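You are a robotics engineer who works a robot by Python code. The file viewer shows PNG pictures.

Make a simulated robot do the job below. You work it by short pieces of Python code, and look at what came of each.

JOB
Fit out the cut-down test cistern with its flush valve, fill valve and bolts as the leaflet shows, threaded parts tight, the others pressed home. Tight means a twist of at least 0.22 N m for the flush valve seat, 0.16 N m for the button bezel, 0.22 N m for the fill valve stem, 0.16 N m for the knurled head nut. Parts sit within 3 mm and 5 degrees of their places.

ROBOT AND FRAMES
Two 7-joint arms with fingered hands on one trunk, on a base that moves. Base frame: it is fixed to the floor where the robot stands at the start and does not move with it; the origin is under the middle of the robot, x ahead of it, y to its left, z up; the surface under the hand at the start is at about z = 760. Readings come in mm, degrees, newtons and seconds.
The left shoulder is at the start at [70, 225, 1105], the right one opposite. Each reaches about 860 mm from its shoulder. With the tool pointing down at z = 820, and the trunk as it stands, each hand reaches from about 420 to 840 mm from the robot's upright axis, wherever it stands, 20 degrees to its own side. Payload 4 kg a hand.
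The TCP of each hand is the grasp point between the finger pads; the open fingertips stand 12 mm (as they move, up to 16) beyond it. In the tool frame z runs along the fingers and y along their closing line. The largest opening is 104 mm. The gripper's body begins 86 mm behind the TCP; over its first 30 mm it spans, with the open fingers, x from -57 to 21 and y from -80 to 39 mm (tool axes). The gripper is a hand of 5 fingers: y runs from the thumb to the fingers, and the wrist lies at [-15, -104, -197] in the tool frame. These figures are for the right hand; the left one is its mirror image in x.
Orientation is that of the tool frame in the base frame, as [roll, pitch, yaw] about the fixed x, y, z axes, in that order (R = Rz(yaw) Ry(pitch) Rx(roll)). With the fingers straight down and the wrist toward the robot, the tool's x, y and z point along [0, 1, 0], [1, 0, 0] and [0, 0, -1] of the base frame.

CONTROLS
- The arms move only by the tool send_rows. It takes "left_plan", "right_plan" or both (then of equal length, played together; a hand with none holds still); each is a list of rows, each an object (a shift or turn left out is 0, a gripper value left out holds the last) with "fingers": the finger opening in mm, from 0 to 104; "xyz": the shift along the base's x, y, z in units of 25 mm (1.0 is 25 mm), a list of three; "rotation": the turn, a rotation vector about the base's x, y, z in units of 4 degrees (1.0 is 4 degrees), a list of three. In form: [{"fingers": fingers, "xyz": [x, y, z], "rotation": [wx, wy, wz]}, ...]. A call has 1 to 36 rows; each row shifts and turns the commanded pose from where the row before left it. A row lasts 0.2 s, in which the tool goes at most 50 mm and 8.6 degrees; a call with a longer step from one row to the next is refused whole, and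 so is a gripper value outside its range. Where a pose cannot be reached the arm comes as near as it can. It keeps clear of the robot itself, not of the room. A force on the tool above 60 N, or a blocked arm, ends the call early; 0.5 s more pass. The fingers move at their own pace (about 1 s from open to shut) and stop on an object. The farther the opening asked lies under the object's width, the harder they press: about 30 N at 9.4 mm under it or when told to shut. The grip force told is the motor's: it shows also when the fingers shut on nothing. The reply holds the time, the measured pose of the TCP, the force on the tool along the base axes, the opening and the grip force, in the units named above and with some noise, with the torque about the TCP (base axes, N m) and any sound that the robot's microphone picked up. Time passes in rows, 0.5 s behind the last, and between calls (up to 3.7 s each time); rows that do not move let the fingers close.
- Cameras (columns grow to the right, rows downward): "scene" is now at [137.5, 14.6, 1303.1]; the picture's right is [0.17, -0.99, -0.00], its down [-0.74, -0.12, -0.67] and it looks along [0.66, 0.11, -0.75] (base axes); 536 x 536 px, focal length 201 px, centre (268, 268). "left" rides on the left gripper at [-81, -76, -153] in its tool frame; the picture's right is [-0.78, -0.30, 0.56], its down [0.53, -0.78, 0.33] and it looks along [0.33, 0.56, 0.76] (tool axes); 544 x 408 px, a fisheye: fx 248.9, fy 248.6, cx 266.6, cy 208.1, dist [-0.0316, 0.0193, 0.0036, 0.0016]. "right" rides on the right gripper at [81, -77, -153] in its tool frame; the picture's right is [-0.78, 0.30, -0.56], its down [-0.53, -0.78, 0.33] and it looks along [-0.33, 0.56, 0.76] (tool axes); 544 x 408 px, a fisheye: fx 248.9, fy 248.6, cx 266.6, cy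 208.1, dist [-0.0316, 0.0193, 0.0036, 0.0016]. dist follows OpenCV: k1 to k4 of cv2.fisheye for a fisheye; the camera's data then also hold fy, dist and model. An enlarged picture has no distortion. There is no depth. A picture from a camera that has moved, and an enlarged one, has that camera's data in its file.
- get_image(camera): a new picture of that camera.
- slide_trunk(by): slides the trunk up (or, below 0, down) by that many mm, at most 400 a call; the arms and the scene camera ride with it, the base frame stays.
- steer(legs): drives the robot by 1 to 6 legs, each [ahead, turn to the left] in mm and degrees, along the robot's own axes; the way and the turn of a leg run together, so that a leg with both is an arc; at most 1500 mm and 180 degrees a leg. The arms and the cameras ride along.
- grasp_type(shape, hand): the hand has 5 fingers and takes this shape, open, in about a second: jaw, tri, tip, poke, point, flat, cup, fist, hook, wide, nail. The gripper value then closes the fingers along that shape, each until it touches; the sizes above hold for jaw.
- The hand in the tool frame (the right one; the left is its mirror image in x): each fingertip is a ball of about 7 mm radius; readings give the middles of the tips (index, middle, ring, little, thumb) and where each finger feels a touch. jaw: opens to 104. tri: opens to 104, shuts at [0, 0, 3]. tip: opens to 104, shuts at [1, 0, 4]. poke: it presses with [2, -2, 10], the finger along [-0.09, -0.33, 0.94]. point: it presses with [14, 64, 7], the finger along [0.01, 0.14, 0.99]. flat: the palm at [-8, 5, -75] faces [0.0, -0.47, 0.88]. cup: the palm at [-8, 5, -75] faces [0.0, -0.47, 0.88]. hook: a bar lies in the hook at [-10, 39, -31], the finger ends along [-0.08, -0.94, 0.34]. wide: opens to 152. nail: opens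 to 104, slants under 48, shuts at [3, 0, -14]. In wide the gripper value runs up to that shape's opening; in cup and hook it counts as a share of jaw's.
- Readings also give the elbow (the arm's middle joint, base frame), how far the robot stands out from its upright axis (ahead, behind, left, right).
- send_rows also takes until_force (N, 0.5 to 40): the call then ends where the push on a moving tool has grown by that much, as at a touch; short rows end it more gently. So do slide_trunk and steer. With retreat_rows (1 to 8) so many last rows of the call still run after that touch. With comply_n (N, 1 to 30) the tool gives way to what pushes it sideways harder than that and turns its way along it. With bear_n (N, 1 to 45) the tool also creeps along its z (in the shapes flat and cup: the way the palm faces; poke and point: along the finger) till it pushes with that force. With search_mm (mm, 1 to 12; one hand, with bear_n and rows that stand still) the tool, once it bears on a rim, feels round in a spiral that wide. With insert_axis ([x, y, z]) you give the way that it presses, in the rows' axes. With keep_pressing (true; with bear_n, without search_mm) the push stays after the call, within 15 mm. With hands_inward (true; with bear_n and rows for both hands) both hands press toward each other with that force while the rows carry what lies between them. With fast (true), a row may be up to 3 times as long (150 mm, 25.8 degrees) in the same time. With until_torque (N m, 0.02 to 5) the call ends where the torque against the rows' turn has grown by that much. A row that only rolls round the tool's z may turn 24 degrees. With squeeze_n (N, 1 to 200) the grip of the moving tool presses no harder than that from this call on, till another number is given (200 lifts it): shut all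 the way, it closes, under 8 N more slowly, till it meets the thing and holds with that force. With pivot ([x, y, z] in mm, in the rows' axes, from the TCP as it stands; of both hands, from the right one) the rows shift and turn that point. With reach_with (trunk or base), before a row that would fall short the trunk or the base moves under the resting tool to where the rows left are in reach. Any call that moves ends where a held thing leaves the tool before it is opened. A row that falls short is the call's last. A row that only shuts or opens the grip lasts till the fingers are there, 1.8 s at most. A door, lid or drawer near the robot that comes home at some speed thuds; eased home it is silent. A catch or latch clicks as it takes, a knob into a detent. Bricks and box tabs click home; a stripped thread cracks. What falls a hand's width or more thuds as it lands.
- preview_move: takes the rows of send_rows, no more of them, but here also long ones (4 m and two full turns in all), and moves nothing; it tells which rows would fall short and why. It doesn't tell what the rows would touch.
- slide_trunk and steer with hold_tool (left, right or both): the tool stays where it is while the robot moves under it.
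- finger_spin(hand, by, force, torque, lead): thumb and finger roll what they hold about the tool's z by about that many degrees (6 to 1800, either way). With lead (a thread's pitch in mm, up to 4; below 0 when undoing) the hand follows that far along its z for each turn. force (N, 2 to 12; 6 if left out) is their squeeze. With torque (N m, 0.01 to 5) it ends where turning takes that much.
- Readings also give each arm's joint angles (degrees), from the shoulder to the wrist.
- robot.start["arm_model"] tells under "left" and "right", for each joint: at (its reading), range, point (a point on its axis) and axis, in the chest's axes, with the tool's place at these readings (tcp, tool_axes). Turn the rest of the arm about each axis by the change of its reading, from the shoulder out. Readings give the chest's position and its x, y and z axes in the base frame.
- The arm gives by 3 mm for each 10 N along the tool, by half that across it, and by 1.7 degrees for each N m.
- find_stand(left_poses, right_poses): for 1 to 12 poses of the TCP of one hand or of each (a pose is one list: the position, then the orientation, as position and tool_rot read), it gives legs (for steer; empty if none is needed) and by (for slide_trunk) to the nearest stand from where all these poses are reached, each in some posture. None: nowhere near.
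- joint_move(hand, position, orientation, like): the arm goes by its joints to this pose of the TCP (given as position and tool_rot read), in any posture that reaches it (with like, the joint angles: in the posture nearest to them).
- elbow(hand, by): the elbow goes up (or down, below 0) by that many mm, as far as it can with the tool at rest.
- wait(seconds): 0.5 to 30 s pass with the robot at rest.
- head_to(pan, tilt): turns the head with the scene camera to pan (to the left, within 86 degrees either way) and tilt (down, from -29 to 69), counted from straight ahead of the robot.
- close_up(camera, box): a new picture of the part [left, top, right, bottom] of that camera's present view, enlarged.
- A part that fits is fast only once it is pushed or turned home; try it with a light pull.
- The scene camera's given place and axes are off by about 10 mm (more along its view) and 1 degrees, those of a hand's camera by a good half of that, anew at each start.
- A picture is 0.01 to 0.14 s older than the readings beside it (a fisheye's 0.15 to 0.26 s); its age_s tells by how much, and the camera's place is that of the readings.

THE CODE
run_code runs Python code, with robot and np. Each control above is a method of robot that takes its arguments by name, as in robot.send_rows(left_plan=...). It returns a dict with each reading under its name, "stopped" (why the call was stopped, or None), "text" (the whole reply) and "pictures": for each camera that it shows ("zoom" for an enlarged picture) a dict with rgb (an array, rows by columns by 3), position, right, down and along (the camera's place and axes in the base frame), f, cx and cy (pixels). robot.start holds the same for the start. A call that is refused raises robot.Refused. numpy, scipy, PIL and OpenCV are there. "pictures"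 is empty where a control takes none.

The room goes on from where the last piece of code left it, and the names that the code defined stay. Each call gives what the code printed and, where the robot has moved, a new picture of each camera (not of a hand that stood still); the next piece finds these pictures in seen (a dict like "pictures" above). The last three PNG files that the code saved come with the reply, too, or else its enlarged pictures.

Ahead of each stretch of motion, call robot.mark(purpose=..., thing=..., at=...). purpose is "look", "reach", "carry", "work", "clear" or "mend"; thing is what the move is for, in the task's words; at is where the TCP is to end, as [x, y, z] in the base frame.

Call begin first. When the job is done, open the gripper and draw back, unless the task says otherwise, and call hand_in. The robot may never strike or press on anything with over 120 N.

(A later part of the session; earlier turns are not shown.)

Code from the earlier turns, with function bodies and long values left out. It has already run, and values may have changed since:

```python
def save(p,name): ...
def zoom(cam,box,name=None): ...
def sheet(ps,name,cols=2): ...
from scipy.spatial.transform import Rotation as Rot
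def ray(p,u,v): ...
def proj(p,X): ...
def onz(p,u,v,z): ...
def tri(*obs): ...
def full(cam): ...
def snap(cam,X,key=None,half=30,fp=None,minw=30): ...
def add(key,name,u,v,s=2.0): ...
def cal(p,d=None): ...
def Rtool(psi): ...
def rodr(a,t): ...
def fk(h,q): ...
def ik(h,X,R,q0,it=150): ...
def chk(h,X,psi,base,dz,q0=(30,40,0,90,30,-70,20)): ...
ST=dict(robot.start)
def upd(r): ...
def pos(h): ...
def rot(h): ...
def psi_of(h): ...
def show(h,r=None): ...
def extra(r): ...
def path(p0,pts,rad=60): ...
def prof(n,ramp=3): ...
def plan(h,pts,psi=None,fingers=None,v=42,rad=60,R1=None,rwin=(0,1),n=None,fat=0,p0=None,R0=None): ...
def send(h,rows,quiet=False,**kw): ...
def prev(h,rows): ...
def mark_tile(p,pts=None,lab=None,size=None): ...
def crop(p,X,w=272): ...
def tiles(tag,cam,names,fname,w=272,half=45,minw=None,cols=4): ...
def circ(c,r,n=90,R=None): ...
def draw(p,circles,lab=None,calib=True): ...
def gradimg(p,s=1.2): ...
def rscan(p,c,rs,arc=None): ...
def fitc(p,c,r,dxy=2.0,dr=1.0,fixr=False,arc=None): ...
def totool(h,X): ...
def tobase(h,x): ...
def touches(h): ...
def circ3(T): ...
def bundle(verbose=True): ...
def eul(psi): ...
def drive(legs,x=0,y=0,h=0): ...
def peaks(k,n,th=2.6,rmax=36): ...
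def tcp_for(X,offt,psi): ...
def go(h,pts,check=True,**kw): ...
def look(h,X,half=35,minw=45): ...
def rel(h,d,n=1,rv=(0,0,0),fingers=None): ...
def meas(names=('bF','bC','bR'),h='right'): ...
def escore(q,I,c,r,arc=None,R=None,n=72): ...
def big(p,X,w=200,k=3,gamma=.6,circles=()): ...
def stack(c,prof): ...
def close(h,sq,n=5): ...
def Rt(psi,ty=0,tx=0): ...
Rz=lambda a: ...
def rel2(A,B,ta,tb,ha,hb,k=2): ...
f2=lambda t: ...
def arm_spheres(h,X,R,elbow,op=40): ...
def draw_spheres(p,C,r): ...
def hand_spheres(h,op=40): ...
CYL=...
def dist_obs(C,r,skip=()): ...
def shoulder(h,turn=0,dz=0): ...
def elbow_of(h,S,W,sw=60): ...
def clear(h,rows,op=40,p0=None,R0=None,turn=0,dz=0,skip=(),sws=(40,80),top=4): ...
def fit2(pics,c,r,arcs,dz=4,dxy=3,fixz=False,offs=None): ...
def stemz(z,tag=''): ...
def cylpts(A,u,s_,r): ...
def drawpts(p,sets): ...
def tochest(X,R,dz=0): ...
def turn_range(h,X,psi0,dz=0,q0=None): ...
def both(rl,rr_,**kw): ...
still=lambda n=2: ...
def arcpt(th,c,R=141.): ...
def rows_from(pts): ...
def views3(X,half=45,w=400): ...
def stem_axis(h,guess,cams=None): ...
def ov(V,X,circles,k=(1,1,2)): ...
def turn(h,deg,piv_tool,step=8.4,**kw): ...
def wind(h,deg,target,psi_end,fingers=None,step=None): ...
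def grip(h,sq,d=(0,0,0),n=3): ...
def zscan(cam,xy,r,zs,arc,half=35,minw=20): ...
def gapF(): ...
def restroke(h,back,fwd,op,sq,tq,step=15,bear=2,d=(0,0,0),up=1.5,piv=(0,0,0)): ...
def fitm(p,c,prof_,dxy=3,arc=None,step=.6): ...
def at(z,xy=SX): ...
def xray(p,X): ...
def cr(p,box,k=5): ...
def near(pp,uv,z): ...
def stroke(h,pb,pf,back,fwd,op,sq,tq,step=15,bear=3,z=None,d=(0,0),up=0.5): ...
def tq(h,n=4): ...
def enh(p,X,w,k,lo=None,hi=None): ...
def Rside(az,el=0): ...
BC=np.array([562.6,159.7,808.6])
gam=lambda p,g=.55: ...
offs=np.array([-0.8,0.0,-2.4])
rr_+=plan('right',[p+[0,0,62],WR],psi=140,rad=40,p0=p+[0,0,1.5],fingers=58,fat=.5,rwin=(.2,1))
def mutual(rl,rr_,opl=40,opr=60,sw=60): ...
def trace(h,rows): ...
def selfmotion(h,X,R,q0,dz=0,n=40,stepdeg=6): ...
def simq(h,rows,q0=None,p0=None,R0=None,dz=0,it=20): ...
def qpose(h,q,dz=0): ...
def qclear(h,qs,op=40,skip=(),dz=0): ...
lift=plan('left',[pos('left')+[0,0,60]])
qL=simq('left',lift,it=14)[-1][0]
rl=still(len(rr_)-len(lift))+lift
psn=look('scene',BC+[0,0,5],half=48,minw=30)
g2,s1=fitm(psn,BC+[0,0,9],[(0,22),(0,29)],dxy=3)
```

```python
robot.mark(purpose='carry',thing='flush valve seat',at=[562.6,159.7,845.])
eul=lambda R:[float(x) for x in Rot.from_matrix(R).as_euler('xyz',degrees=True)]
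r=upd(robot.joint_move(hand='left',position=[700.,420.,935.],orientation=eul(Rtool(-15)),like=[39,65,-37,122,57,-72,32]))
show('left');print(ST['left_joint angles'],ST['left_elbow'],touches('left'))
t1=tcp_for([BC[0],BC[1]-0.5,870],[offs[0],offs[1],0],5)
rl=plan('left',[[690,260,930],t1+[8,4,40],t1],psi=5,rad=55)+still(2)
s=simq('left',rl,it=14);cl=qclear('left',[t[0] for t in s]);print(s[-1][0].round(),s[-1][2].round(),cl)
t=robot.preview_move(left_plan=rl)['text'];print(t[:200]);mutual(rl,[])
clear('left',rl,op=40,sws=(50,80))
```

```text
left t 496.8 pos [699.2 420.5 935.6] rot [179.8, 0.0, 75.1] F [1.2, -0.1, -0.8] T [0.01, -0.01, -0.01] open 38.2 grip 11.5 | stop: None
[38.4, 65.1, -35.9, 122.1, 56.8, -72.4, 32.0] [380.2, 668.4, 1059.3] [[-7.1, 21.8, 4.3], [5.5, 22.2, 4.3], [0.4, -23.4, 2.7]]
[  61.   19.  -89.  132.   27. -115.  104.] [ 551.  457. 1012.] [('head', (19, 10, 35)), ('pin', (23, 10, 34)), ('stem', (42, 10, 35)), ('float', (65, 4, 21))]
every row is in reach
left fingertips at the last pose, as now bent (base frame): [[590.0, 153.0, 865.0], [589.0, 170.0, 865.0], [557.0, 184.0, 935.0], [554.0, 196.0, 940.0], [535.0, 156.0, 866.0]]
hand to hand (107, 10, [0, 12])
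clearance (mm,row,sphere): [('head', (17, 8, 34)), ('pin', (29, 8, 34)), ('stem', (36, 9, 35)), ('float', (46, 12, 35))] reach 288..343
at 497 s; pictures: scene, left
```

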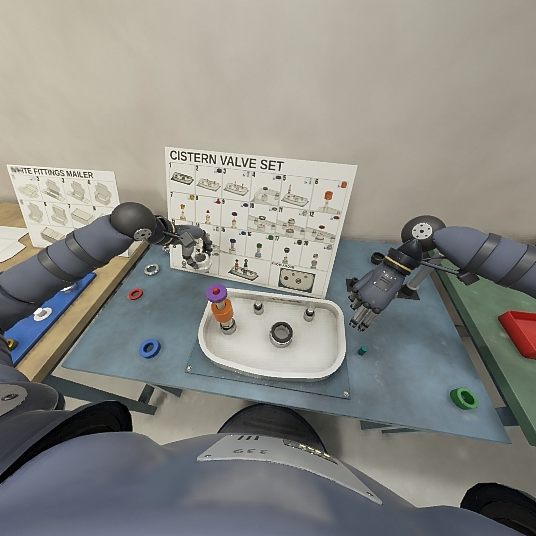

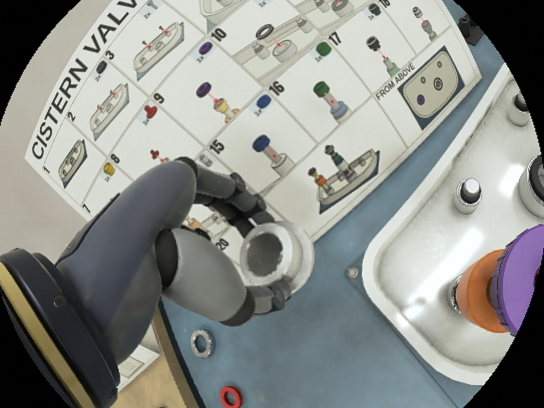

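```python
q0=np.array(ST['left_joint angles'])
for X,ps_,ez in (([562.6,159.7,905],-10,1150),([600,170,915],-10,1150),([640,185,925],-10,1170),([600,170,915],0,1200)):
    o=selfmotion('left',np.array(X,float),Rtool(ps_),(69,35,-97,134,31,-72,67))
    q1,e1=min(o,key=lambda t:abs(t[1][2]-ez)+(1000 if t[0][0]<20 else 0))
    qs=[q0+(q1-q0)*u for u in np.linspace(0,1,13)]
    print(X,ps_,q1.round(),e1.round(),qclear('left',qs))
    print([ (qpose('left',q)[0].round().astype(int).tolist(),round(float(np.degrees(np.arccos(min(1,-qpose('left',q)[1][2,2])))))) for q in qs[::2]])
    t1=tcp_for([BC[0],BC[1],835],[offs[0],offs[1],0],ps_)
    r_=plan('left',[t1+[2,0,60],t1],psi=ps_,rad=30,p0=np.array(X,float),R0=Rtool(ps_))+rel('left',[0,0,0],8,rv=(0,0,-80))
    s=simq('left',r_,q0=q1,p0=X,R0=Rtool(ps_),it=14)
    print('  then',s[-9][0].round(),s[-9][2].round(),s[-1][0].round(),s[-1][2].round(),max(t[1] for t in s).round(1),qclear('left',[t[0] for t in s[:-8]])[:2],qclear('left',[t[0] for t in s[-8:]])[:2])
```

```text
[562.6, 159.7, 905] -10 [  89.   22. -105.  137.   43.  -93.  110.] [ 587.  472. 1157.] [('head', (26, 4, 19)), ('pin', (42, 4, 19)), ('stem', (46, 4, 20)), ('float', (47, 4, 21))]
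[([701, 419, 935], 0), ([686, 342, 927], 6), ([663, 272, 924], 10), ([634, 216, 923], 11), ([604, 178, 920], 10), ([578, 160, 913], 6), ([563, 160, 905], 0)]
  then [  82.   21. -114.  132.   31.  -89.  112.] [ 584.  468. 1114.] [ 112.   18. -144.  121.   43.   -4.   46.] [ 572.  462. 1272.] 0.0 [('pin', (51, 1, 33)), ('head', (53, 1, 32))] [('head', (25, 6, 3)), ('pin', (27, 6, 3))]
[600, 170, 915] -10 [  88.   27. -100.  133.   44.  -89.  101.] [ 576.  501. 1153.] [('head', (32, 4, 19)), ('pin', (48, 4, 19)), ('stem', (51, 4, 20)), ('float', (52, 4, 22))]
[([701, 419, 935], 0), ([691, 352, 929], 5), ([676, 290, 927], 9), ([655, 238, 927], 10), ([633, 200, 925], 9), ([613, 177, 921], 5), ([600, 170, 915], 0)]
  then [  78.   22. -111.  132.   29.  -91.  109.] [ 578.  474. 1097.] [ 112.   19. -144.  121.   52.   -4.   38.] [ 572.  466. 1269.] 0.0 [('pin', (45, 3, 33)), ('head', (48, 3, 32))] [('head', (25, 6, 3)), ('pin', (27, 6, 3))]
[640, 185, 925] -10 [  93.   31. -103.  129.   48.  -81.   95.] [ 566.  522. 1180.] [('head', (44, 4, 19)), ('pin', (59, 5, 19)), ('stem', (62, 4, 20)), ('float', (64, 4, 22))]
[([701, 419, 935], 0), ([698, 355, 933], 5), ([688, 296, 934], 8), ([675, 247, 935], 9), ([659, 210, 934], 8), ([646, 189, 930], 5), ([640, 185, 925], 0)]
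  then [  82.   21. -114.  132.   31.  -89.  112.] [ 583.  468. 1113.] [ 112.   18. -144.  121.   44.   -4.   46.] [ 572.  463. 1272.] 0.0 [('pin', (51, 5, 33)), ('head', (53, 5, 32))] [('head', (25, 6, 3)), ('pin', (27, 6, 3))]
[600, 170, 915] 0 [ 100.   20. -111.  132.   51.  -87.  118.] [ 586.  464. 1215.] [('head', (40, 3, 19)), ('pin', (54, 3, 19)), ('stem', (57, 3, 20)), ('float', (58, 3, 22))]
[([701, 419, 935], 0), ([691, 336, 932], 8), ([671, 262, 935], 13), ([645, 204, 936], 15), ([619, 169, 932], 13), ([602, 158, 923], 8), ([600, 170, 915], 0)]
  then [  90.   13. -120.  131.   39.  -90.  129.] [ 598.  424. 1156.] [ 111.   20. -143.  124.   22.  -13.   75.] [ 572.  472. 1264.] 0.0 [('boltL', (66, 3, 17)), ('boltR', (67, 3, 24))] [('head', (25, 7, 3)), ('pin', (27, 7, 3))]
at 497 s; pictures: none, as the robot has not moved
```

```python
r=upd(robot.joint_move(hand='left',position=[640.,185.,925.],orientation=eul(Rtool(-10)),like=[93,31,-103,129,48,-81,95]))
show('left');print(ST['left_joint angles'],ST['left_elbow'],touches('left'))
t1=tcp_for([BC[0],BC[1]-0.5,866],[offs[0],offs[1],0],-5)
rl=plan('left',[t1+[8,2,35],t1],psi=-5,rad=35,v=30)+still(2)
s=simq('left',rl,it=14);cl=qclear('left',[t[0] for t in s]);print(s[-1][0].round(),s[-1][2].round(),cl)
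t=robot.preview_move(left_plan=rl)['text'];print(t[:100])
if t.startswith('every') and ST['left_elbow'][2]>1140 and cl[0][1][0]>30:
    r=send('left',rl);print(ST['left_joint angles'],ST['left_elbow'],qclear('left',[np.array(ST['left_joint angles'])]))
    pl=look('left',BC+[0,0,25],half=55);psn=look('scene',BC+[0,0,25],half=55,minw=30)
    cs=tobase('left',offs)
    sheet([draw(pl,[(cs,16),(cs,23.5),(cs-[0,0,43],20),(g2,22),(BC,33)]),draw(psn,[(cs,16),(cs,23.5),(cs-[0,0,43],20),(g2,22),(BC,33)])],'a.png')
```

```text
left t 499.2 pos [640.8 184.2 924.1] rot [179.9, 0.1, 79.9] F [0.7, 0.2, -0.8] T [-0.04, -0.03, 0.01] open 38.5 grip 12.3 | stop: None
[90.6, 31.6, -99.5, 128.6, 47.3, -82.9, 93.3] [563.0, 525.3, 1164.8] [[-6.4, 21.5, 3.8], [5.7, 22.4, 4.5], [-0.5, -22.9, 3.0]]
[  82.   20. -107.  134.   37.  -97.  113.] [ 585.  464. 1114.] [('pin', (65, 5, 33)), ('head', (69, 1, 7)), ('boltR', (75, 7, 23)), ('boltL', (78, 7, 26))]
every row is in reach
left fingertips at the last pose, as now bent (base frame): [[587.0, 150.0, 86
left t 501.1 pos [562.1 161.1 867.9] rot [-179.9, -0.1, 85.1] F [-0.3, -0.3, -0.5] T [0.02, 0.0, 0.0] open 38.7 grip 12.2 | stop: None
   > left_mean force: [-0.21, 0.1, -0.48]
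   > left_touch: [[-6.9, 21.6, 4.1], [6.7, 22.5, 4.0], -, -, [-0.3, -22.7, 2.6]]
   > right_mean force: [0.24, -0.01, -0.13]
   > left joints allow a turn about the tool's z of: [80.0, -60.0]
[81.7, 20.0, -106.3, 134.2, 37.0, -96.9, 112.9] [585.5, 465.0, 1116.2] [('pin', (67, 0, 33)), ('head', (73, 0, 33)), ('boltR', (77, 0, 23)), ('boltL', (78, 0, 26))]
at 501 s; pictures: scene, left, a.png
```

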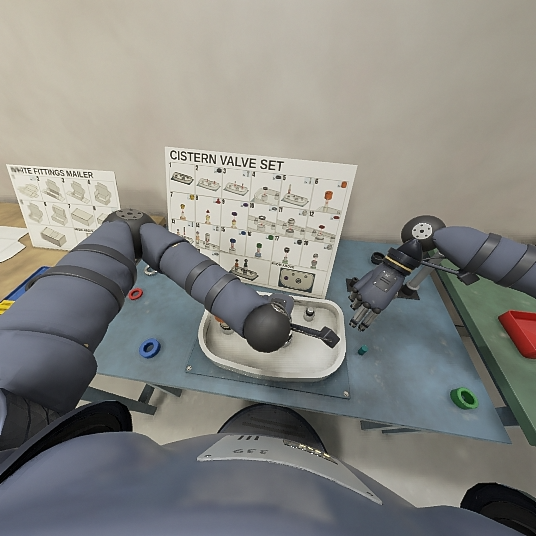

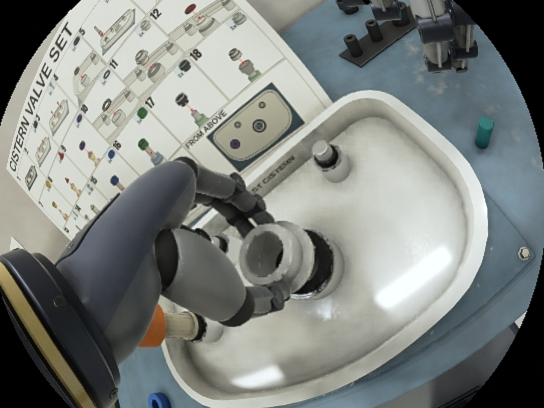

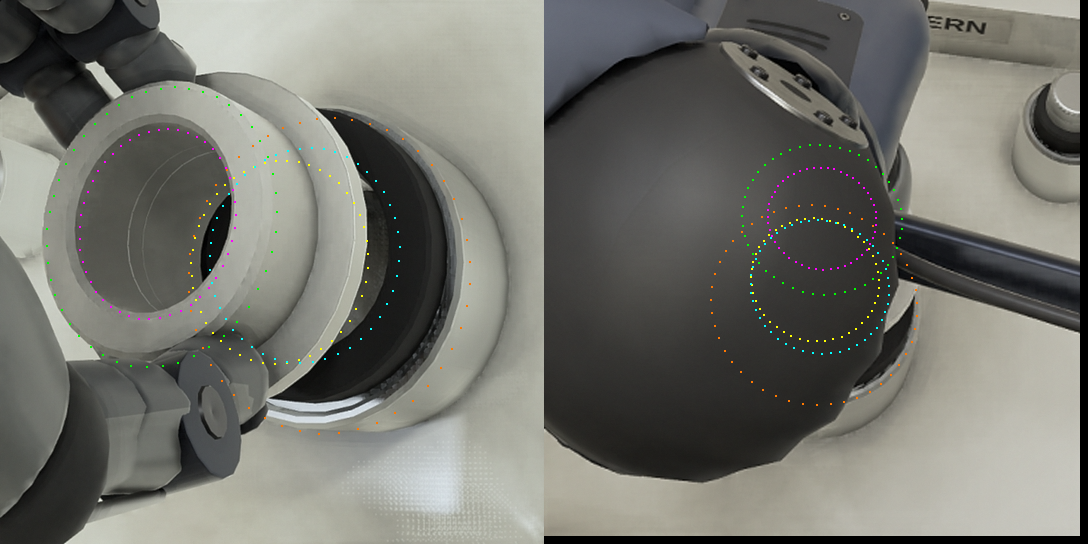

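```python
s1,q1=fitm(pl,cs,[(-1,16.1),(-1,23.6)],dxy=3)
s2,q2=fitm(pl,cs-[0,0,16.3],[(0,30,(-150,-30))],dxy=3)
s3,q3=fitm(pl,cs-[0,0,42.5],[(0,16,(60,140))],dxy=3)
g1,q4=fitm(pl,np.array([563.8,158.6,818.]),[(0,22,(-170,-60)),(0,29,(-170,-40))],dxy=3)
b1,q5=fitm(pl,BC,[(0,33,(-190,-40)),(0,31.5,(-190,-120))],dxy=3)
print('seat top',s1.round(1),'flange',s2.round(1),'bottom',s3.round(1),'gasket',g1.round(1),'boss',b1.round(1))
pr=look('right',BC+[0,0,25],half=55)
sheet([big(pl,BC+[0,0,25],w=540,k=1,gamma=.5,circles=[(s1-[0,0,1],16.1),(s1-[0,0,1],23.6),(s2,30),(s3,16),(g1,22),(g1,29),(b1,33)]),draw(pr,[(s1,23.5),(s2,30),(s3,20),(g1,29),(BC,33)])],'a.png')
```

```text
seat top [564.2 161.2 870.3] flange [561.5 159.  854. ] bottom [565.1 160.6 827.8] gasket [562.6 156.4 818. ] boss [564.5 160.4 808.6]
at 501 s; pictures: a.png
```

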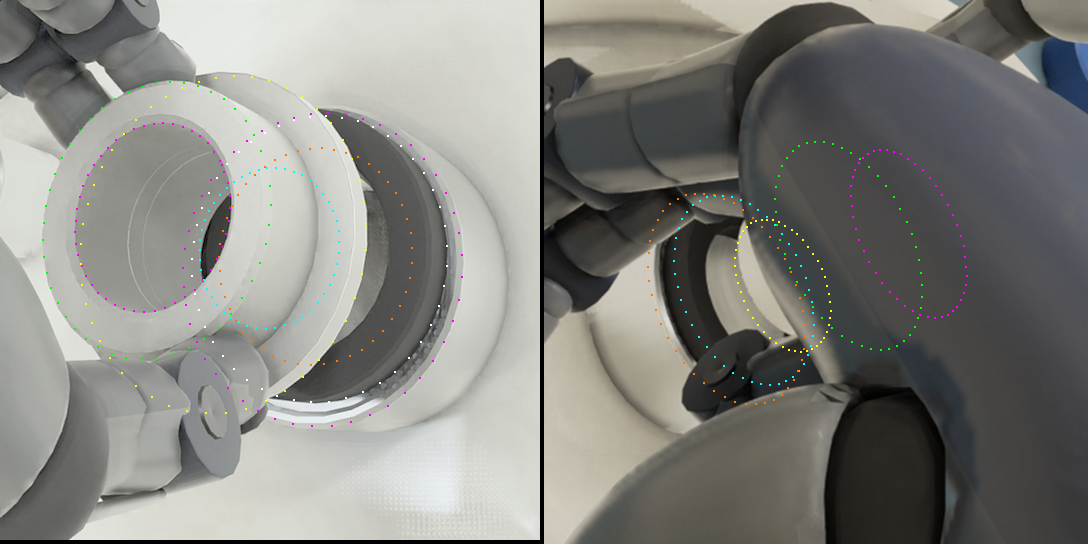

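```python
r=send('left',rel('left',[0.5,-1.2,-5],1)+rel('left',[0,0,-28],8),until_force=3)
r=send('left',still(2));print(ST['left_joint angles'],ST['left_elbow'],qclear('left',[np.array(ST['left_joint angles'])]))
pl=look('left',BC+[0,0,20],half=50)
sheet([gam(pl,.7)],'a.png',1)
```

```text
left t 503.0 pos [562.7 159.4 848.3] rot [-180.0, -0.1, 85.1] F [1.0, 0.3, 0.7] T [-0.01, -0.03, -0.01] open 38.1 grip 11.4 | stop: stopped in row 7 (left hand): the force on the tool changed by as much as was asked; the commanded pose now lies on the row's line, as far along as the tool got
   > left_touch: [[-6.4, 22.2, 4.3], [5.8, 22.0, 3.6], -, -, [-0.7, -23.2, 2.8]]
   > left joints allow a turn about the tool's z of: [80.0, -60.0]
   > stopped in row 7 (left hand): the force on the tool changed by as much as was asked; the commanded pose now lies on the row's line, as far along as the tool got
left t 503.5 pos [562.7 159.3 848.3] rot [-180.0, -0.1, 85.1] F [0.7, 1.8, 0.8] T [0.0, -0.04, -0.02] open 38.1 grip 11.8 | stop: None
   > left_mean force: [1.26, 0.65, 1.04]
   > left_touch: [[-7.3, 22.1, 4.0], [5.6, 21.1, 4.3], -, -, [-0.9, -22.3, 3.2]]
   > right_mean force: [0.05, 0.05, 0.39]
   > left joints allow a turn about the tool's z of: [80.0, -60.0]
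[79.4, 19.7, -108.4, 132.6, 33.6, -96.0, 113.0] [584.0, 464.6, 1099.6] [('pin', (52, 0, 33)), ('head', (57, 0, 33)), ('boltR', (71, 0, 24)), ('boltL', (73, 0, 26))]
at 504 s; pictures: scene, left, a.png
```

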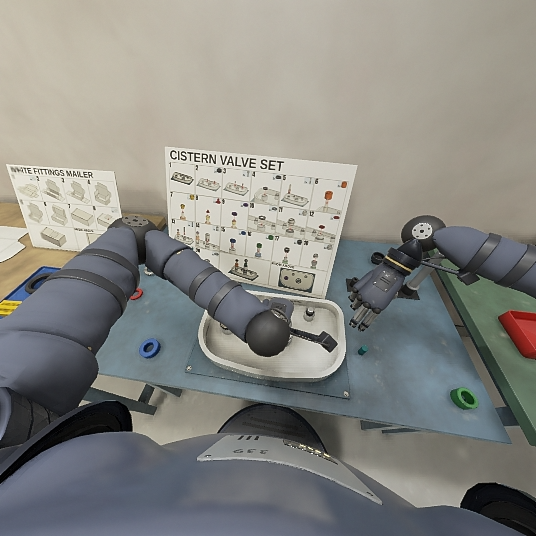

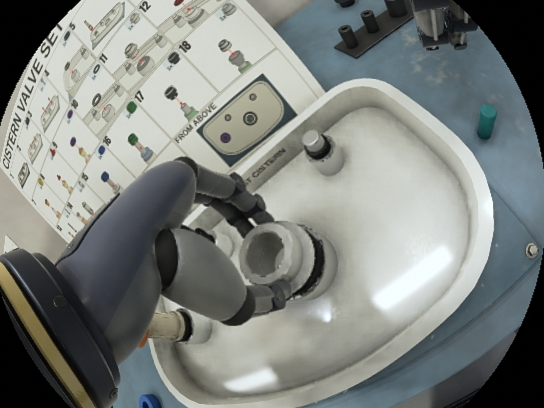

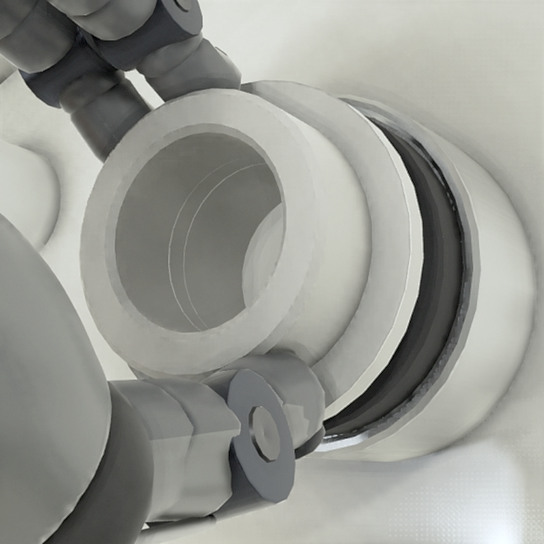

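```python
r=send('left',rel('left',[0.9,0.5,0],1)+still(5),bear_n=4)
print(ST['left_joint angles'],ST['left_elbow'],qclear('left',[np.array(ST['left_joint angles'])]))
pl=look('left',BC+[0,0,20],half=50)
sheet([gam(pl,.7)],'a.png',1)
```

```text
left t 504.9 pos [563.4 160.1 847.2] rot [-180.0, -0.1, 85.1] F [1.6, 1.0, 3.0] T [0.0, -0.03, 0.04] open 38.4 grip 12.0 | stop: None
   > left_mean force: [1.13, 1.09, 2.43]
   > left_touch: [[-6.7, 22.2, 4.6], [5.8, 22.4, 4.3], -, -, [-0.5, -23.3, 2.6]]
   > right_mean force: [0.2, 0.13, 0.09]
   > left joints allow a turn about the tool's z of: [80.0, -60.0]
[79.3, 19.9, -108.5, 132.4, 33.3, -95.8, 112.9] [580.7, 461.2, 1098.9] [('pin', (51, 0, 33)), ('head', (56, 0, 33)), ('boltR', (70, 0, 24)), ('boltL', (71, 0, 26))]
at 505 s; pictures: scene, a.png
```

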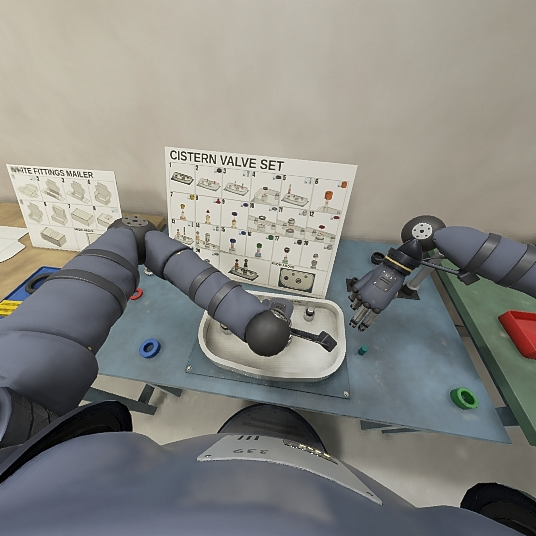

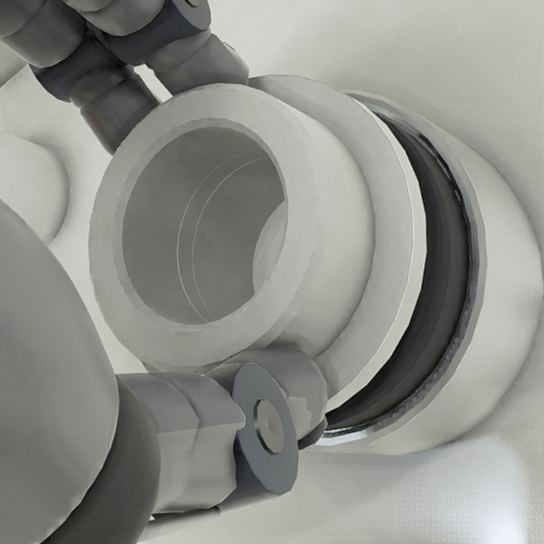

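```python
r=send('left',rel('left',[0.8,0.8,0],1)+still(6),bear_n=4)
print(ST['left_joint angles'],ST['left_elbow'],qclear('left',[np.array(ST['left_joint angles'])]))
pl=look('left',BC+[0,0,20],half=50)
sheet([gam(pl,.7)],'a.png',1)
```

```text
left t 506.6 pos [563.5 161.6 847. ] rot [-180.0, -0.1, 85.1] F [1.9, 0.8, 3.6] T [-0.02, -0.01, 0.01] open 38.7 grip 11.8 | stop: None
   > left_mean force: [1.23, 1.25, 3.06]
   > left_touch: [[-6.5, 22.1, 4.3], [6.3, 22.0, 3.7], -, -, [-0.4, -23.2, 2.7]]
   > right_mean force: [-0.06, 0.12, 0.02]
   > left joints allow a turn about the tool's z of: [80.0, -60.0]
[79.1, 20.1, -108.6, 132.4, 33.0, -95.6, 112.8] [579.7, 465.4, 1096.8] [('pin', (50, 0, 33)), ('head', (55, 0, 33)), ('boltR', (70, 0, 24)), ('boltL', (71, 0, 26))]
at 507 s; pictures: scene, a.png
```

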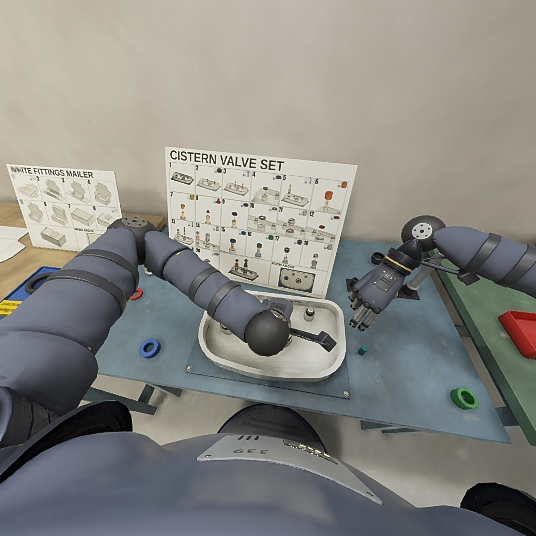

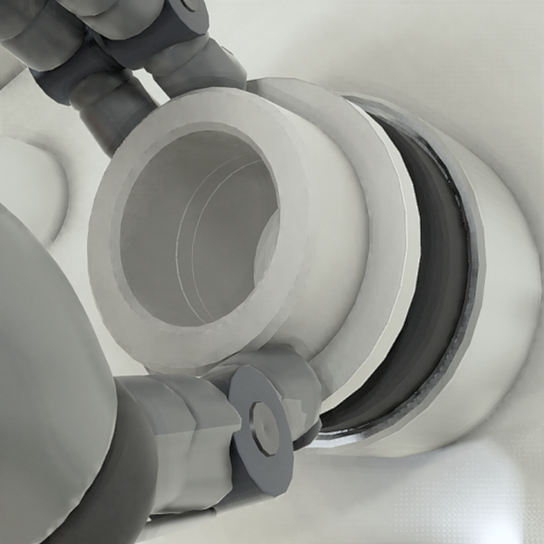

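```python
def seatfit(pl):
    cs=tobase('left',offs)
    s1,q1=fitm(pl,cs,[(-1,16.1),(-1,23.6)],dxy=3)
    s2,q2=fitm(pl,cs-[0,0,13.6],[(0,23.6,(-190,-60))],dxy=3)
    s3,q3=fitm(pl,cs-[0,0,42.5],[(0,16,(50,130))],dxy=3)
    s4,q4=fitm(pl,cs-[0,0,16.4],[(0,30,(-190,-20))],dxy=3)
    b1,q5=fitm(pl,BC,[(0,33,(-190,-40)),(0,31.5,(-190,-120))],dxy=3)
    print('seat top',s1.round(1),'collar foot',s2.round(1),'flange',s4.round(1),'bottom',s3.round(1),'boss',b1.round(1))
    return big(pl,BC+[0,0,25],w=500,k=2,gamma=.8,circles=[(s1-[0,0,1],16.1),(s1-[0,0,1],23.6),(s2,23.6),(s3,16),(s4,30),(b1,33)])
pr=look('right',BC+[0,0,15],half=40)
sheet([seatfit(pl),pr],'a.png')
```

```text
seat top [564.6 160.6 849.4] collar foot [563.9 160.3 835.8] flange [562.5 159.  833. ] bottom [563.7 159.9 806.9] boss [563.8 159.9 808.6]
at 507 s; pictures: a.png
```

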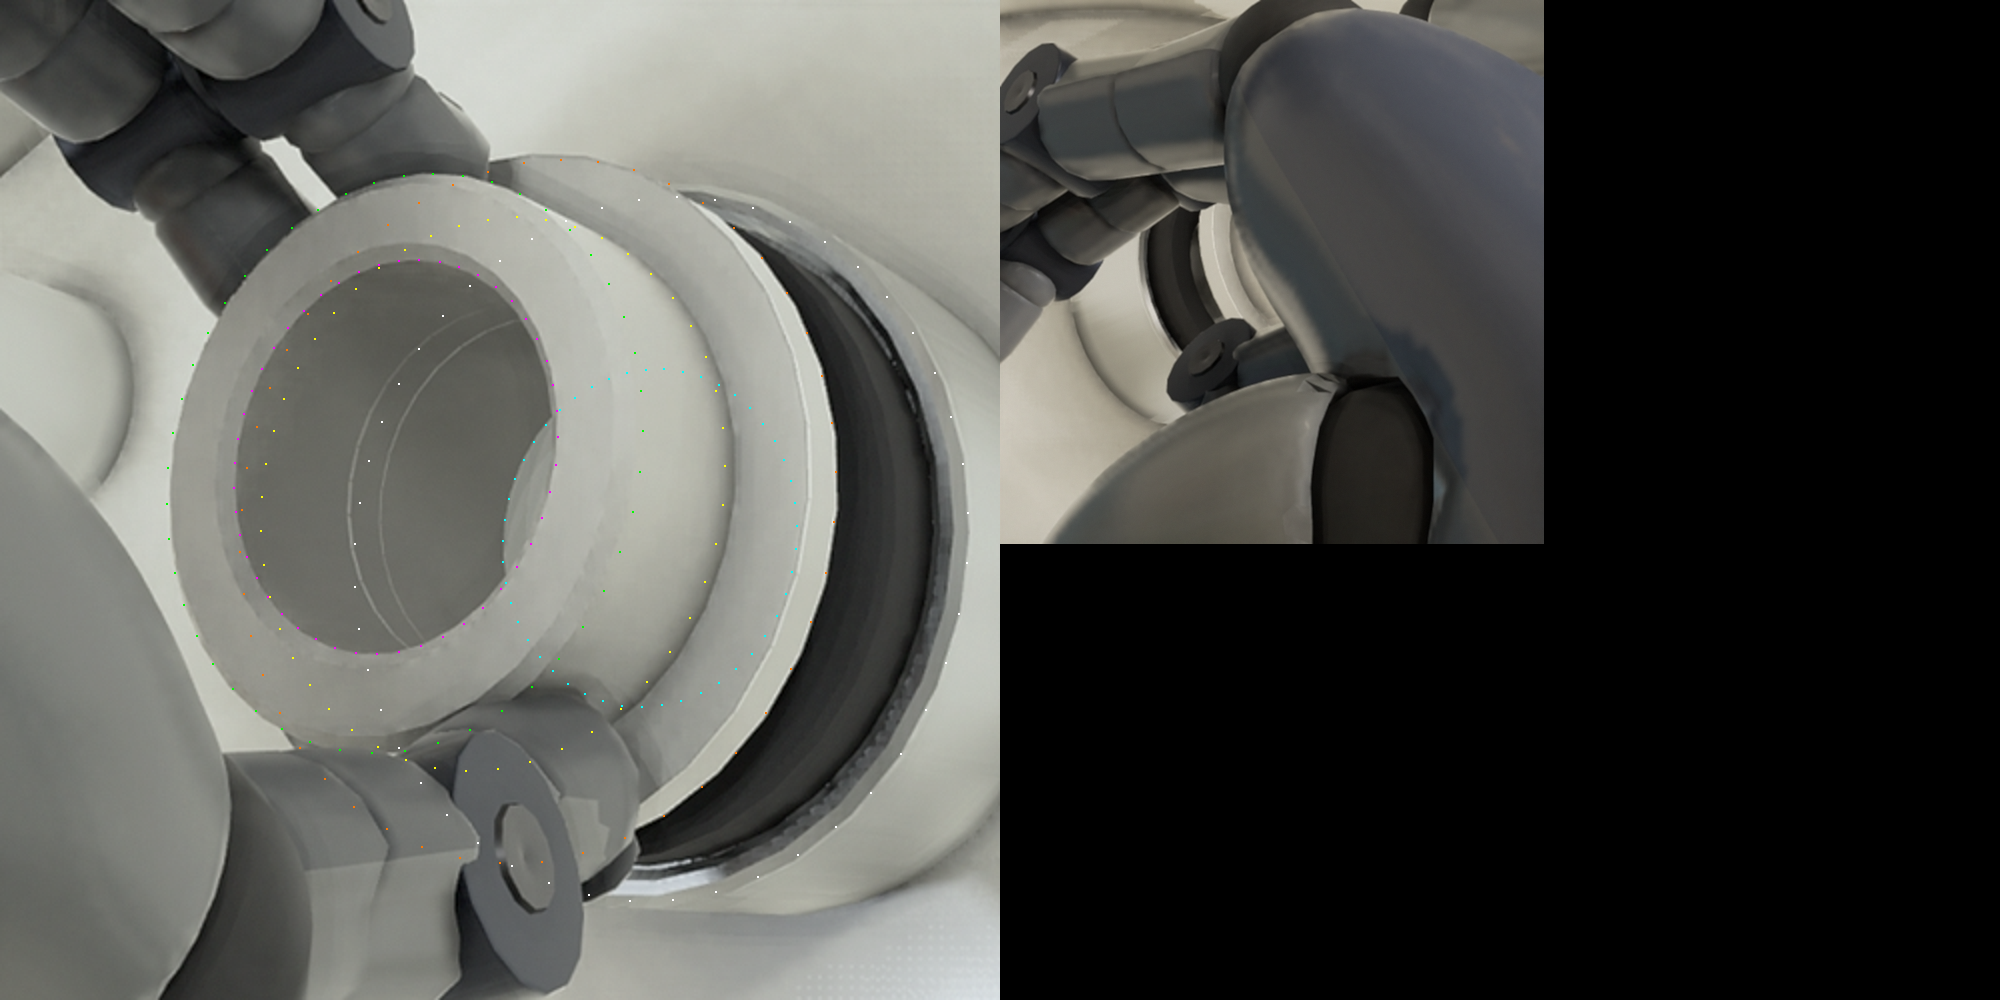

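```python
r_=rel('left',[0,0,-7],8,rv=(0,0,-64));s=simq('left',r_,it=14);print(s[-1][0].round(),s[-1][2].round(),qclear('left',[t[0] for t in s]))
robot.mark(purpose='work',thing='flush valve seat',at=[562.6,159.7,838.])
r=turn('left',60,[-0.8,0.5,0],step=6,bear_n=4,squeeze_n=20,until_torque=0.2)
print(ST['left_elbow'],qclear('left',[np.array(ST['left_joint angles'])]))
pl=look('left',BC+[0,0,20],half=50);psn=look('scene',BC+[0,0,20],half=50,minw=30)
sheet([gam(pl,.7),psn],'a.png')
```

```text
[  98.   32. -126.  128.   41.  -32.   54.] [ 559.  532. 1194.] [('head', (31, 7, 4)), ('pin', (35, 7, 29)), ('stem', (49, 7, 4)), ('boltR', (63, 7, 27))]
left t 509.0 pos [566.3 160.7 843.3] rot [179.8, -0.2, 24.8] F [2.1, 3.2, 3.3] T [-0.02, 0.01, 0.03] open 36.6 grip 20.0 | stop: None
   > left_touch: [[-6.6, 22.2, 3.8], [5.7, 21.8, 4.5], -, -, [-0.3, -22.7, 2.8]]
   > left joints allow a turn about the tool's z of: [20.0, -120.0]
   turned 60.3 dz -3.7 q [94.4, 33.8, -122.2, 128.8, 40.0, -37.5, 55.2]
[555.2, 539.0, 1175.6] [('head', (33, 0, 4)), ('pin', (37, 0, 29)), ('stem', (51, 0, 4)), ('boltR', (63, 0, 27))]
at 509 s; pictures: scene, left, a.png
```

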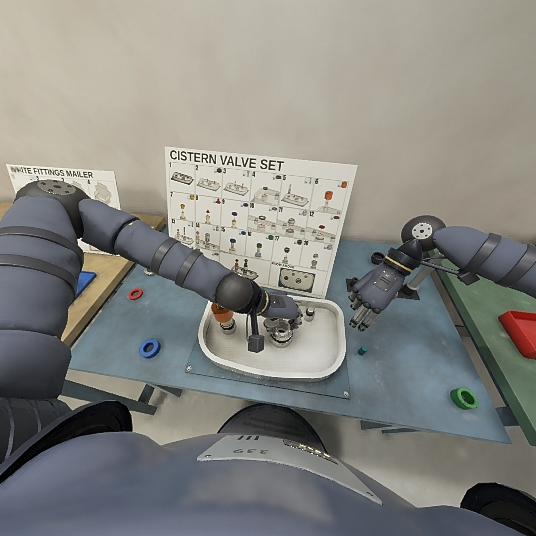

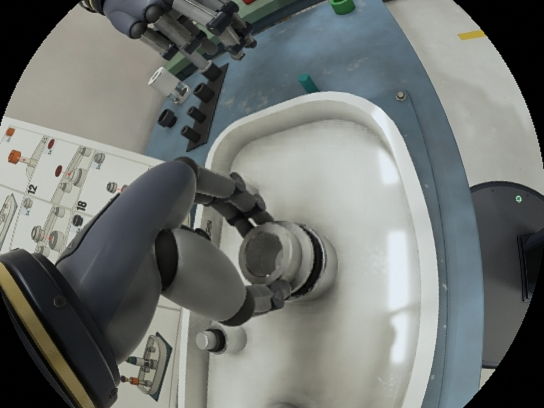

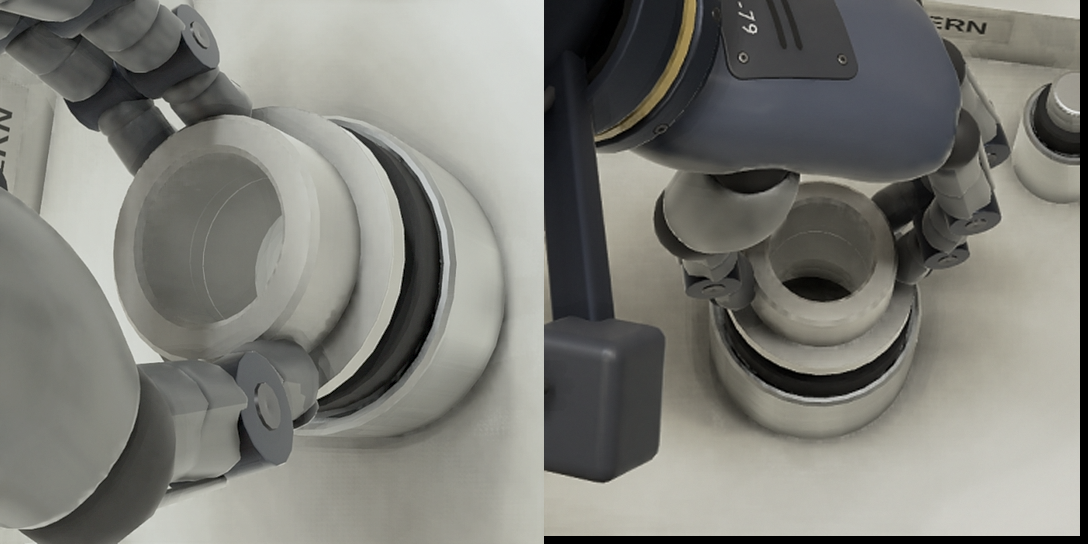

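```python
CYL.pop('white',None);CYL['seat']=(562.6,159.7,24,846)
RS=np.array([646.1,687.1,769.])
p=pos('left')
rl=rel('left',[0,0,1.5],1,fingers=54)+[{'fingers':54}]+plan('left',[p+[0,0,62],[650,185,935],[712,300,945],[700,480,935],[655,665,865],RS+[0,0,34]],psi=-40,rad=55,p0=p+[0,0,1.5],rwin=(.03,.4),fingers=56,fat=.5)+still(2)
s=simq('left',rl,it=14);print(len(rl),s[-1][0].round(),s[-1][2].round(),max(t[1] for t in s).round(1),qclear('left',[t[0] for t in s],op=54,skip=('seat',)))
t1=tcp_for([BC[0]+.5,BC[1]+.5,866],[0,-1.3,0],245)
rr_=still(5)+plan('right',[t1+[10,-40,38],t1],psi=245,rad=40,fingers=56)+still(2)
s=simq('right',rr_,it=14);print(len(rr_),s[-1][0].round(),s[-1][2].round(),max(t[1] for t in s).round(1),qclear('right',[t[0] for t in s],op=56))
r_=rel('right',[0,0,-22],2)+rel('right',[0,0,-7],18,rv=(0,0,-275));s2=simq('right',r_,q0=s[-1][0],p0=s[-1][3],R0=s[-1][4],it=14)
print(s2[-1][0].round(),s2[-1][2].round(),max(t[1] for t in s2).round(1),qclear('right',[t[0] for t in s2],op=56,skip=('seat',)))
mutual(rl,rr_,sw=90)
n=max(len(rl),len(rr_));print(robot.preview_move(left_plan=rl+still(n-len(rl)),right_plan=rr_+still(n-len(rr_)))['text'][:200])
```

```text
24 [ 109.   85. -143.   78.  145.  -41.  -80.] [ 320.  702. 1164.] 0.0 [('head', (33, 0, 4)), ('pin', (39, 1, 29)), ('stem', (52, 0, 4)), ('boltR', (56, 0, 27))]
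24 [  84.   -3. -101.   90.  101. -112. -150.] [ 589.  -44. 1124.] 0.0 [('seat', (12, 21, 22)), ('head', (42, 21, 4)), ('pin', (54, 23, 4)), ('stem', (63, 21, 4))]
[  68.    6.  -99.  118.   41. -115.  136.] [ 567.  -95. 1039.] 32.0 [('head', (23, 19, 0)), ('pin', (33, 19, 0)), ('stem', (45, 19, 0)), ('boltR', (54, 8, 21))]
hand to hand (104, 4, [25, 17])
every row is in reach
left fingertips at the last pose, as now bent (base frame): [[659.0, 664.0, 797.0], [669.0, 676.0, 797.0], [657.0, 708.0, 867.0], [663.0, 719.0, 872.0], [623.0, 705.0, 798.0]]
ri
at 509 s; pictures: scene
```

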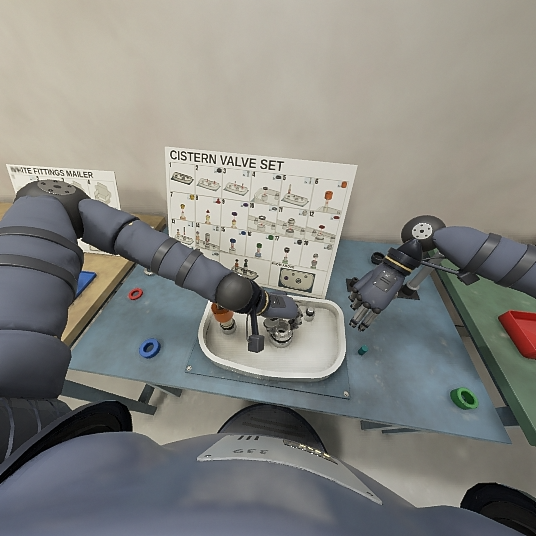

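```python
rl=rel('left',[0,0,1.5],1,fingers=54)+[{'fingers':54}]+plan('left',[p+[0,0,62],[650,185,935],[712,300,945],[700,480,935],[655,665,865],RS+[0,0,34]],psi=-25,rad=55,p0=p+[0,0,1.5],rwin=(.03,.4),fingers=56,fat=.5)+still(2)
t1=tcp_for([BC[0]+.5,BC[1]+.5,866],[0,-1.3,0],240)
rr_=still(5)+plan('right',[t1+[10,-40,38],t1],psi=240,rad=40,fingers=56)+still(2)
s=simq('left',rl,it=14);print(len(rl),s[-1][0].round(),s[-1][2].round(),max(t[1] for t in s).round(1),qclear('left',[t[0] for t in s],op=54,skip=('seat',)))
robot.mark(purpose='reach',thing='flush valve seat',at=[562.6,159.7,844.])
r=both(rl,rr_);print(ST['left_joint angles'],ST['right_joint angles'],ST['right_elbow'])
pr=look('right',BC+[0,0,25],half=48);psn=look('scene',BC+[0,0,20],half=50,minw=30)
ims=[];cc={}
for pp in (pr,psn):
    s1,q1=fitm(pp,[BC[0],BC[1],845.5],[(-1,16.1),(-1,23.6)],dxy=4);cc[pp['cam']]=s1;print(s1.round(1),q1)
    ims.append(draw(pp,[(s1-[0,0,1],16.1),(s1-[0,0,1],23.6),(BC,33)]))
print(tri(xray(pr,cc['right']),xray(psn,cc['scene'])))
sheet(ims,'a.png')
```

```text
24 [ 116.   90. -146.   85.  127.  -31.  -55.] [ 292.  705. 1155.] 0.0 [('head', (33, 0, 4)), ('pin', (39, 1, 29)), ('stem', (52, 0, 4)), ('boltR', (56, 0, 27))]
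left t 514.1 pos [643.9 688.5 803.1] rot [-179.5, 0.0, 65.4] F [0.4, 0.1, -0.1] T [-0.01, 0.02, 0.01] open 55.3 grip 0.0 | stop: None
right t 514.1 pos [561.6 158.7 866.7] rot [-179.6, 0.0, -30.1] F [-0.4, -0.5, 0.2] T [0.01, -0.01, 0.02] open 56.5 grip 0.1 | stop: None
   > left_mean force: [0.17, 0.16, -0.42]
   > right_mean force: [0.36, 0.07, -0.06]
   > left joints allow a turn about the tool's z of: [130.0, -10.0]
   > right joints allow a turn about the tool's z of: [300.0, -30.0]
[103.1, 90.3, -133.6, 85.5, 126.7, -31.1, -54.2] [83.8, -2.2, -101.7, 89.1, 103.4, -109.7, -146.8] [589.6, -47.6, 1123.2]
[561.8 159.8 845.5] 5.192612356943528
[558.4 160.  845.5] 2.745206339975156
(array([559.87, 159.72, 842.37]), [0.3, 0.3])
at 514 s; pictures: scene, right, left, a.png
```

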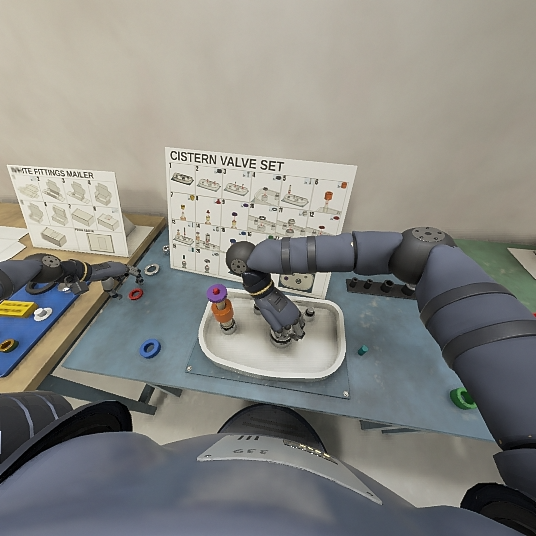

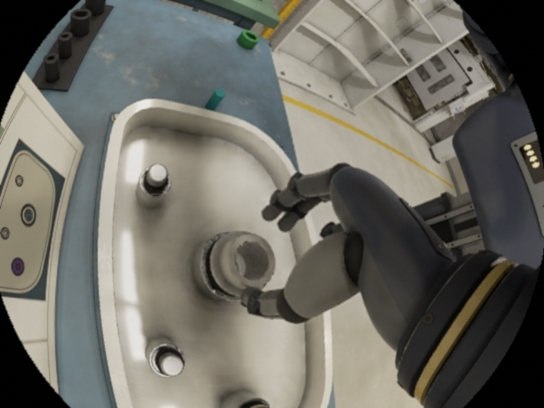

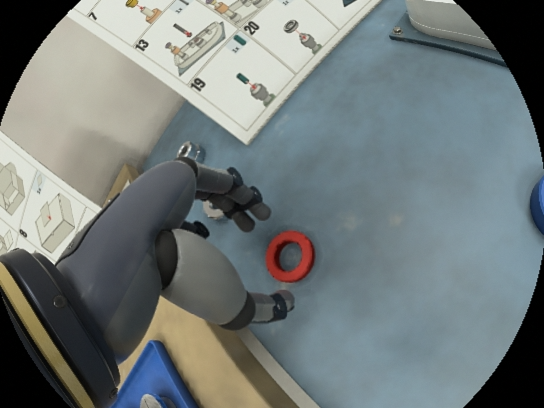

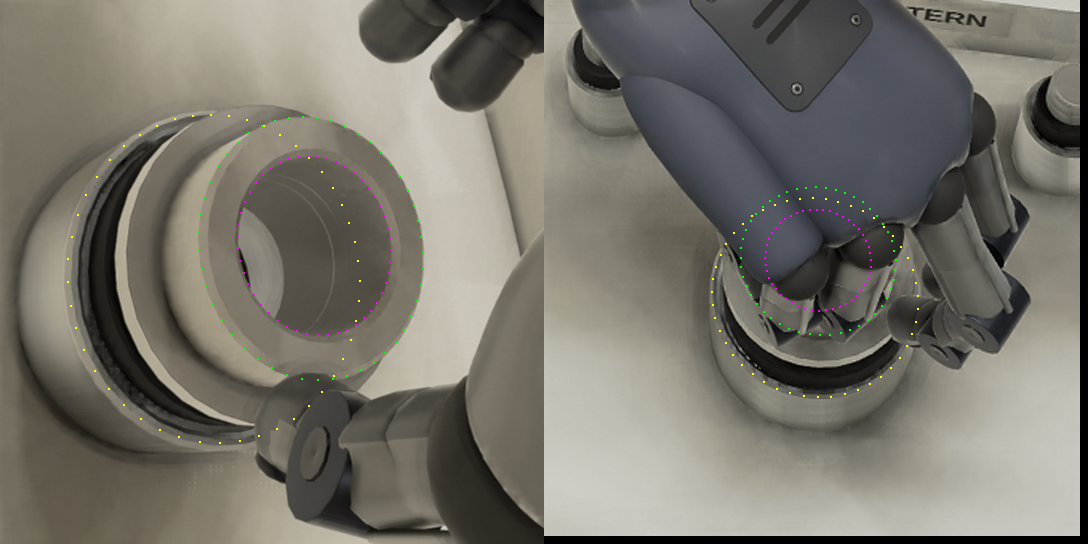

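```python
t1=tcp_for([562.4,159.8,845.2],[0,-1.2,0],240)
r=send('right',plan('right',[t1],psi=240,n=4),until_force=4,quiet=True);print(pos('right'),r['stopped'])
grip('right',22,n=3)
robot.mark(purpose='work',thing='flush valve seat',at=[562.6,159.7,838.])
r=turn('right',250,[0,-1.2,0],step=14,bear_n=4,until_torque=0.2);print(ST['right_elbow'],qclear('right',[np.array(ST['right_joint angles'])],skip=('seat',)))
pr=look('right',BC+[0,0,25],half=48);psn=look('scene',BC+[0,0,20],half=50,minw=30)
sheet([pr,psn],'a.png')
```

```text
[563.8 158.6 845.6] None
   grip 22.1 open 36.0 F [0.24, 0.19, -0.15] [[7.2, 20.9, 3.2], [-6.4, 21.8, 3.0], [0.8, -25.0, 3.5]]
right t 521.5 pos [564.5 160.8 842.2] rot [179.5, -0.5, 80.1] F [0.6, 1.1, 6.0] T [0.04, 0.04, 0.02] open 35.0 grip 22.2 | stop: None
   > right_touch: [[8.0, 20.1, 3.5], [-7.3, 19.8, 3.0], -, -, [1.2, -24.8, 2.9]]
   > right joints allow a turn about the tool's z of: [0.0, -280.0]
   turned 250.0 dz -3.0 q [54.6, 13.0, -88.5, 124.8, 19.6, -116.3, 103.2]
[527.6, -134.9, 976.5] [('head', (56, 0, 0)), ('boltR', (66, 0, 27)), ('pin', (70, 0, 0)), ('boltL', (71, 0, 23))]
at 522 s; pictures: scene, right, a.png
```

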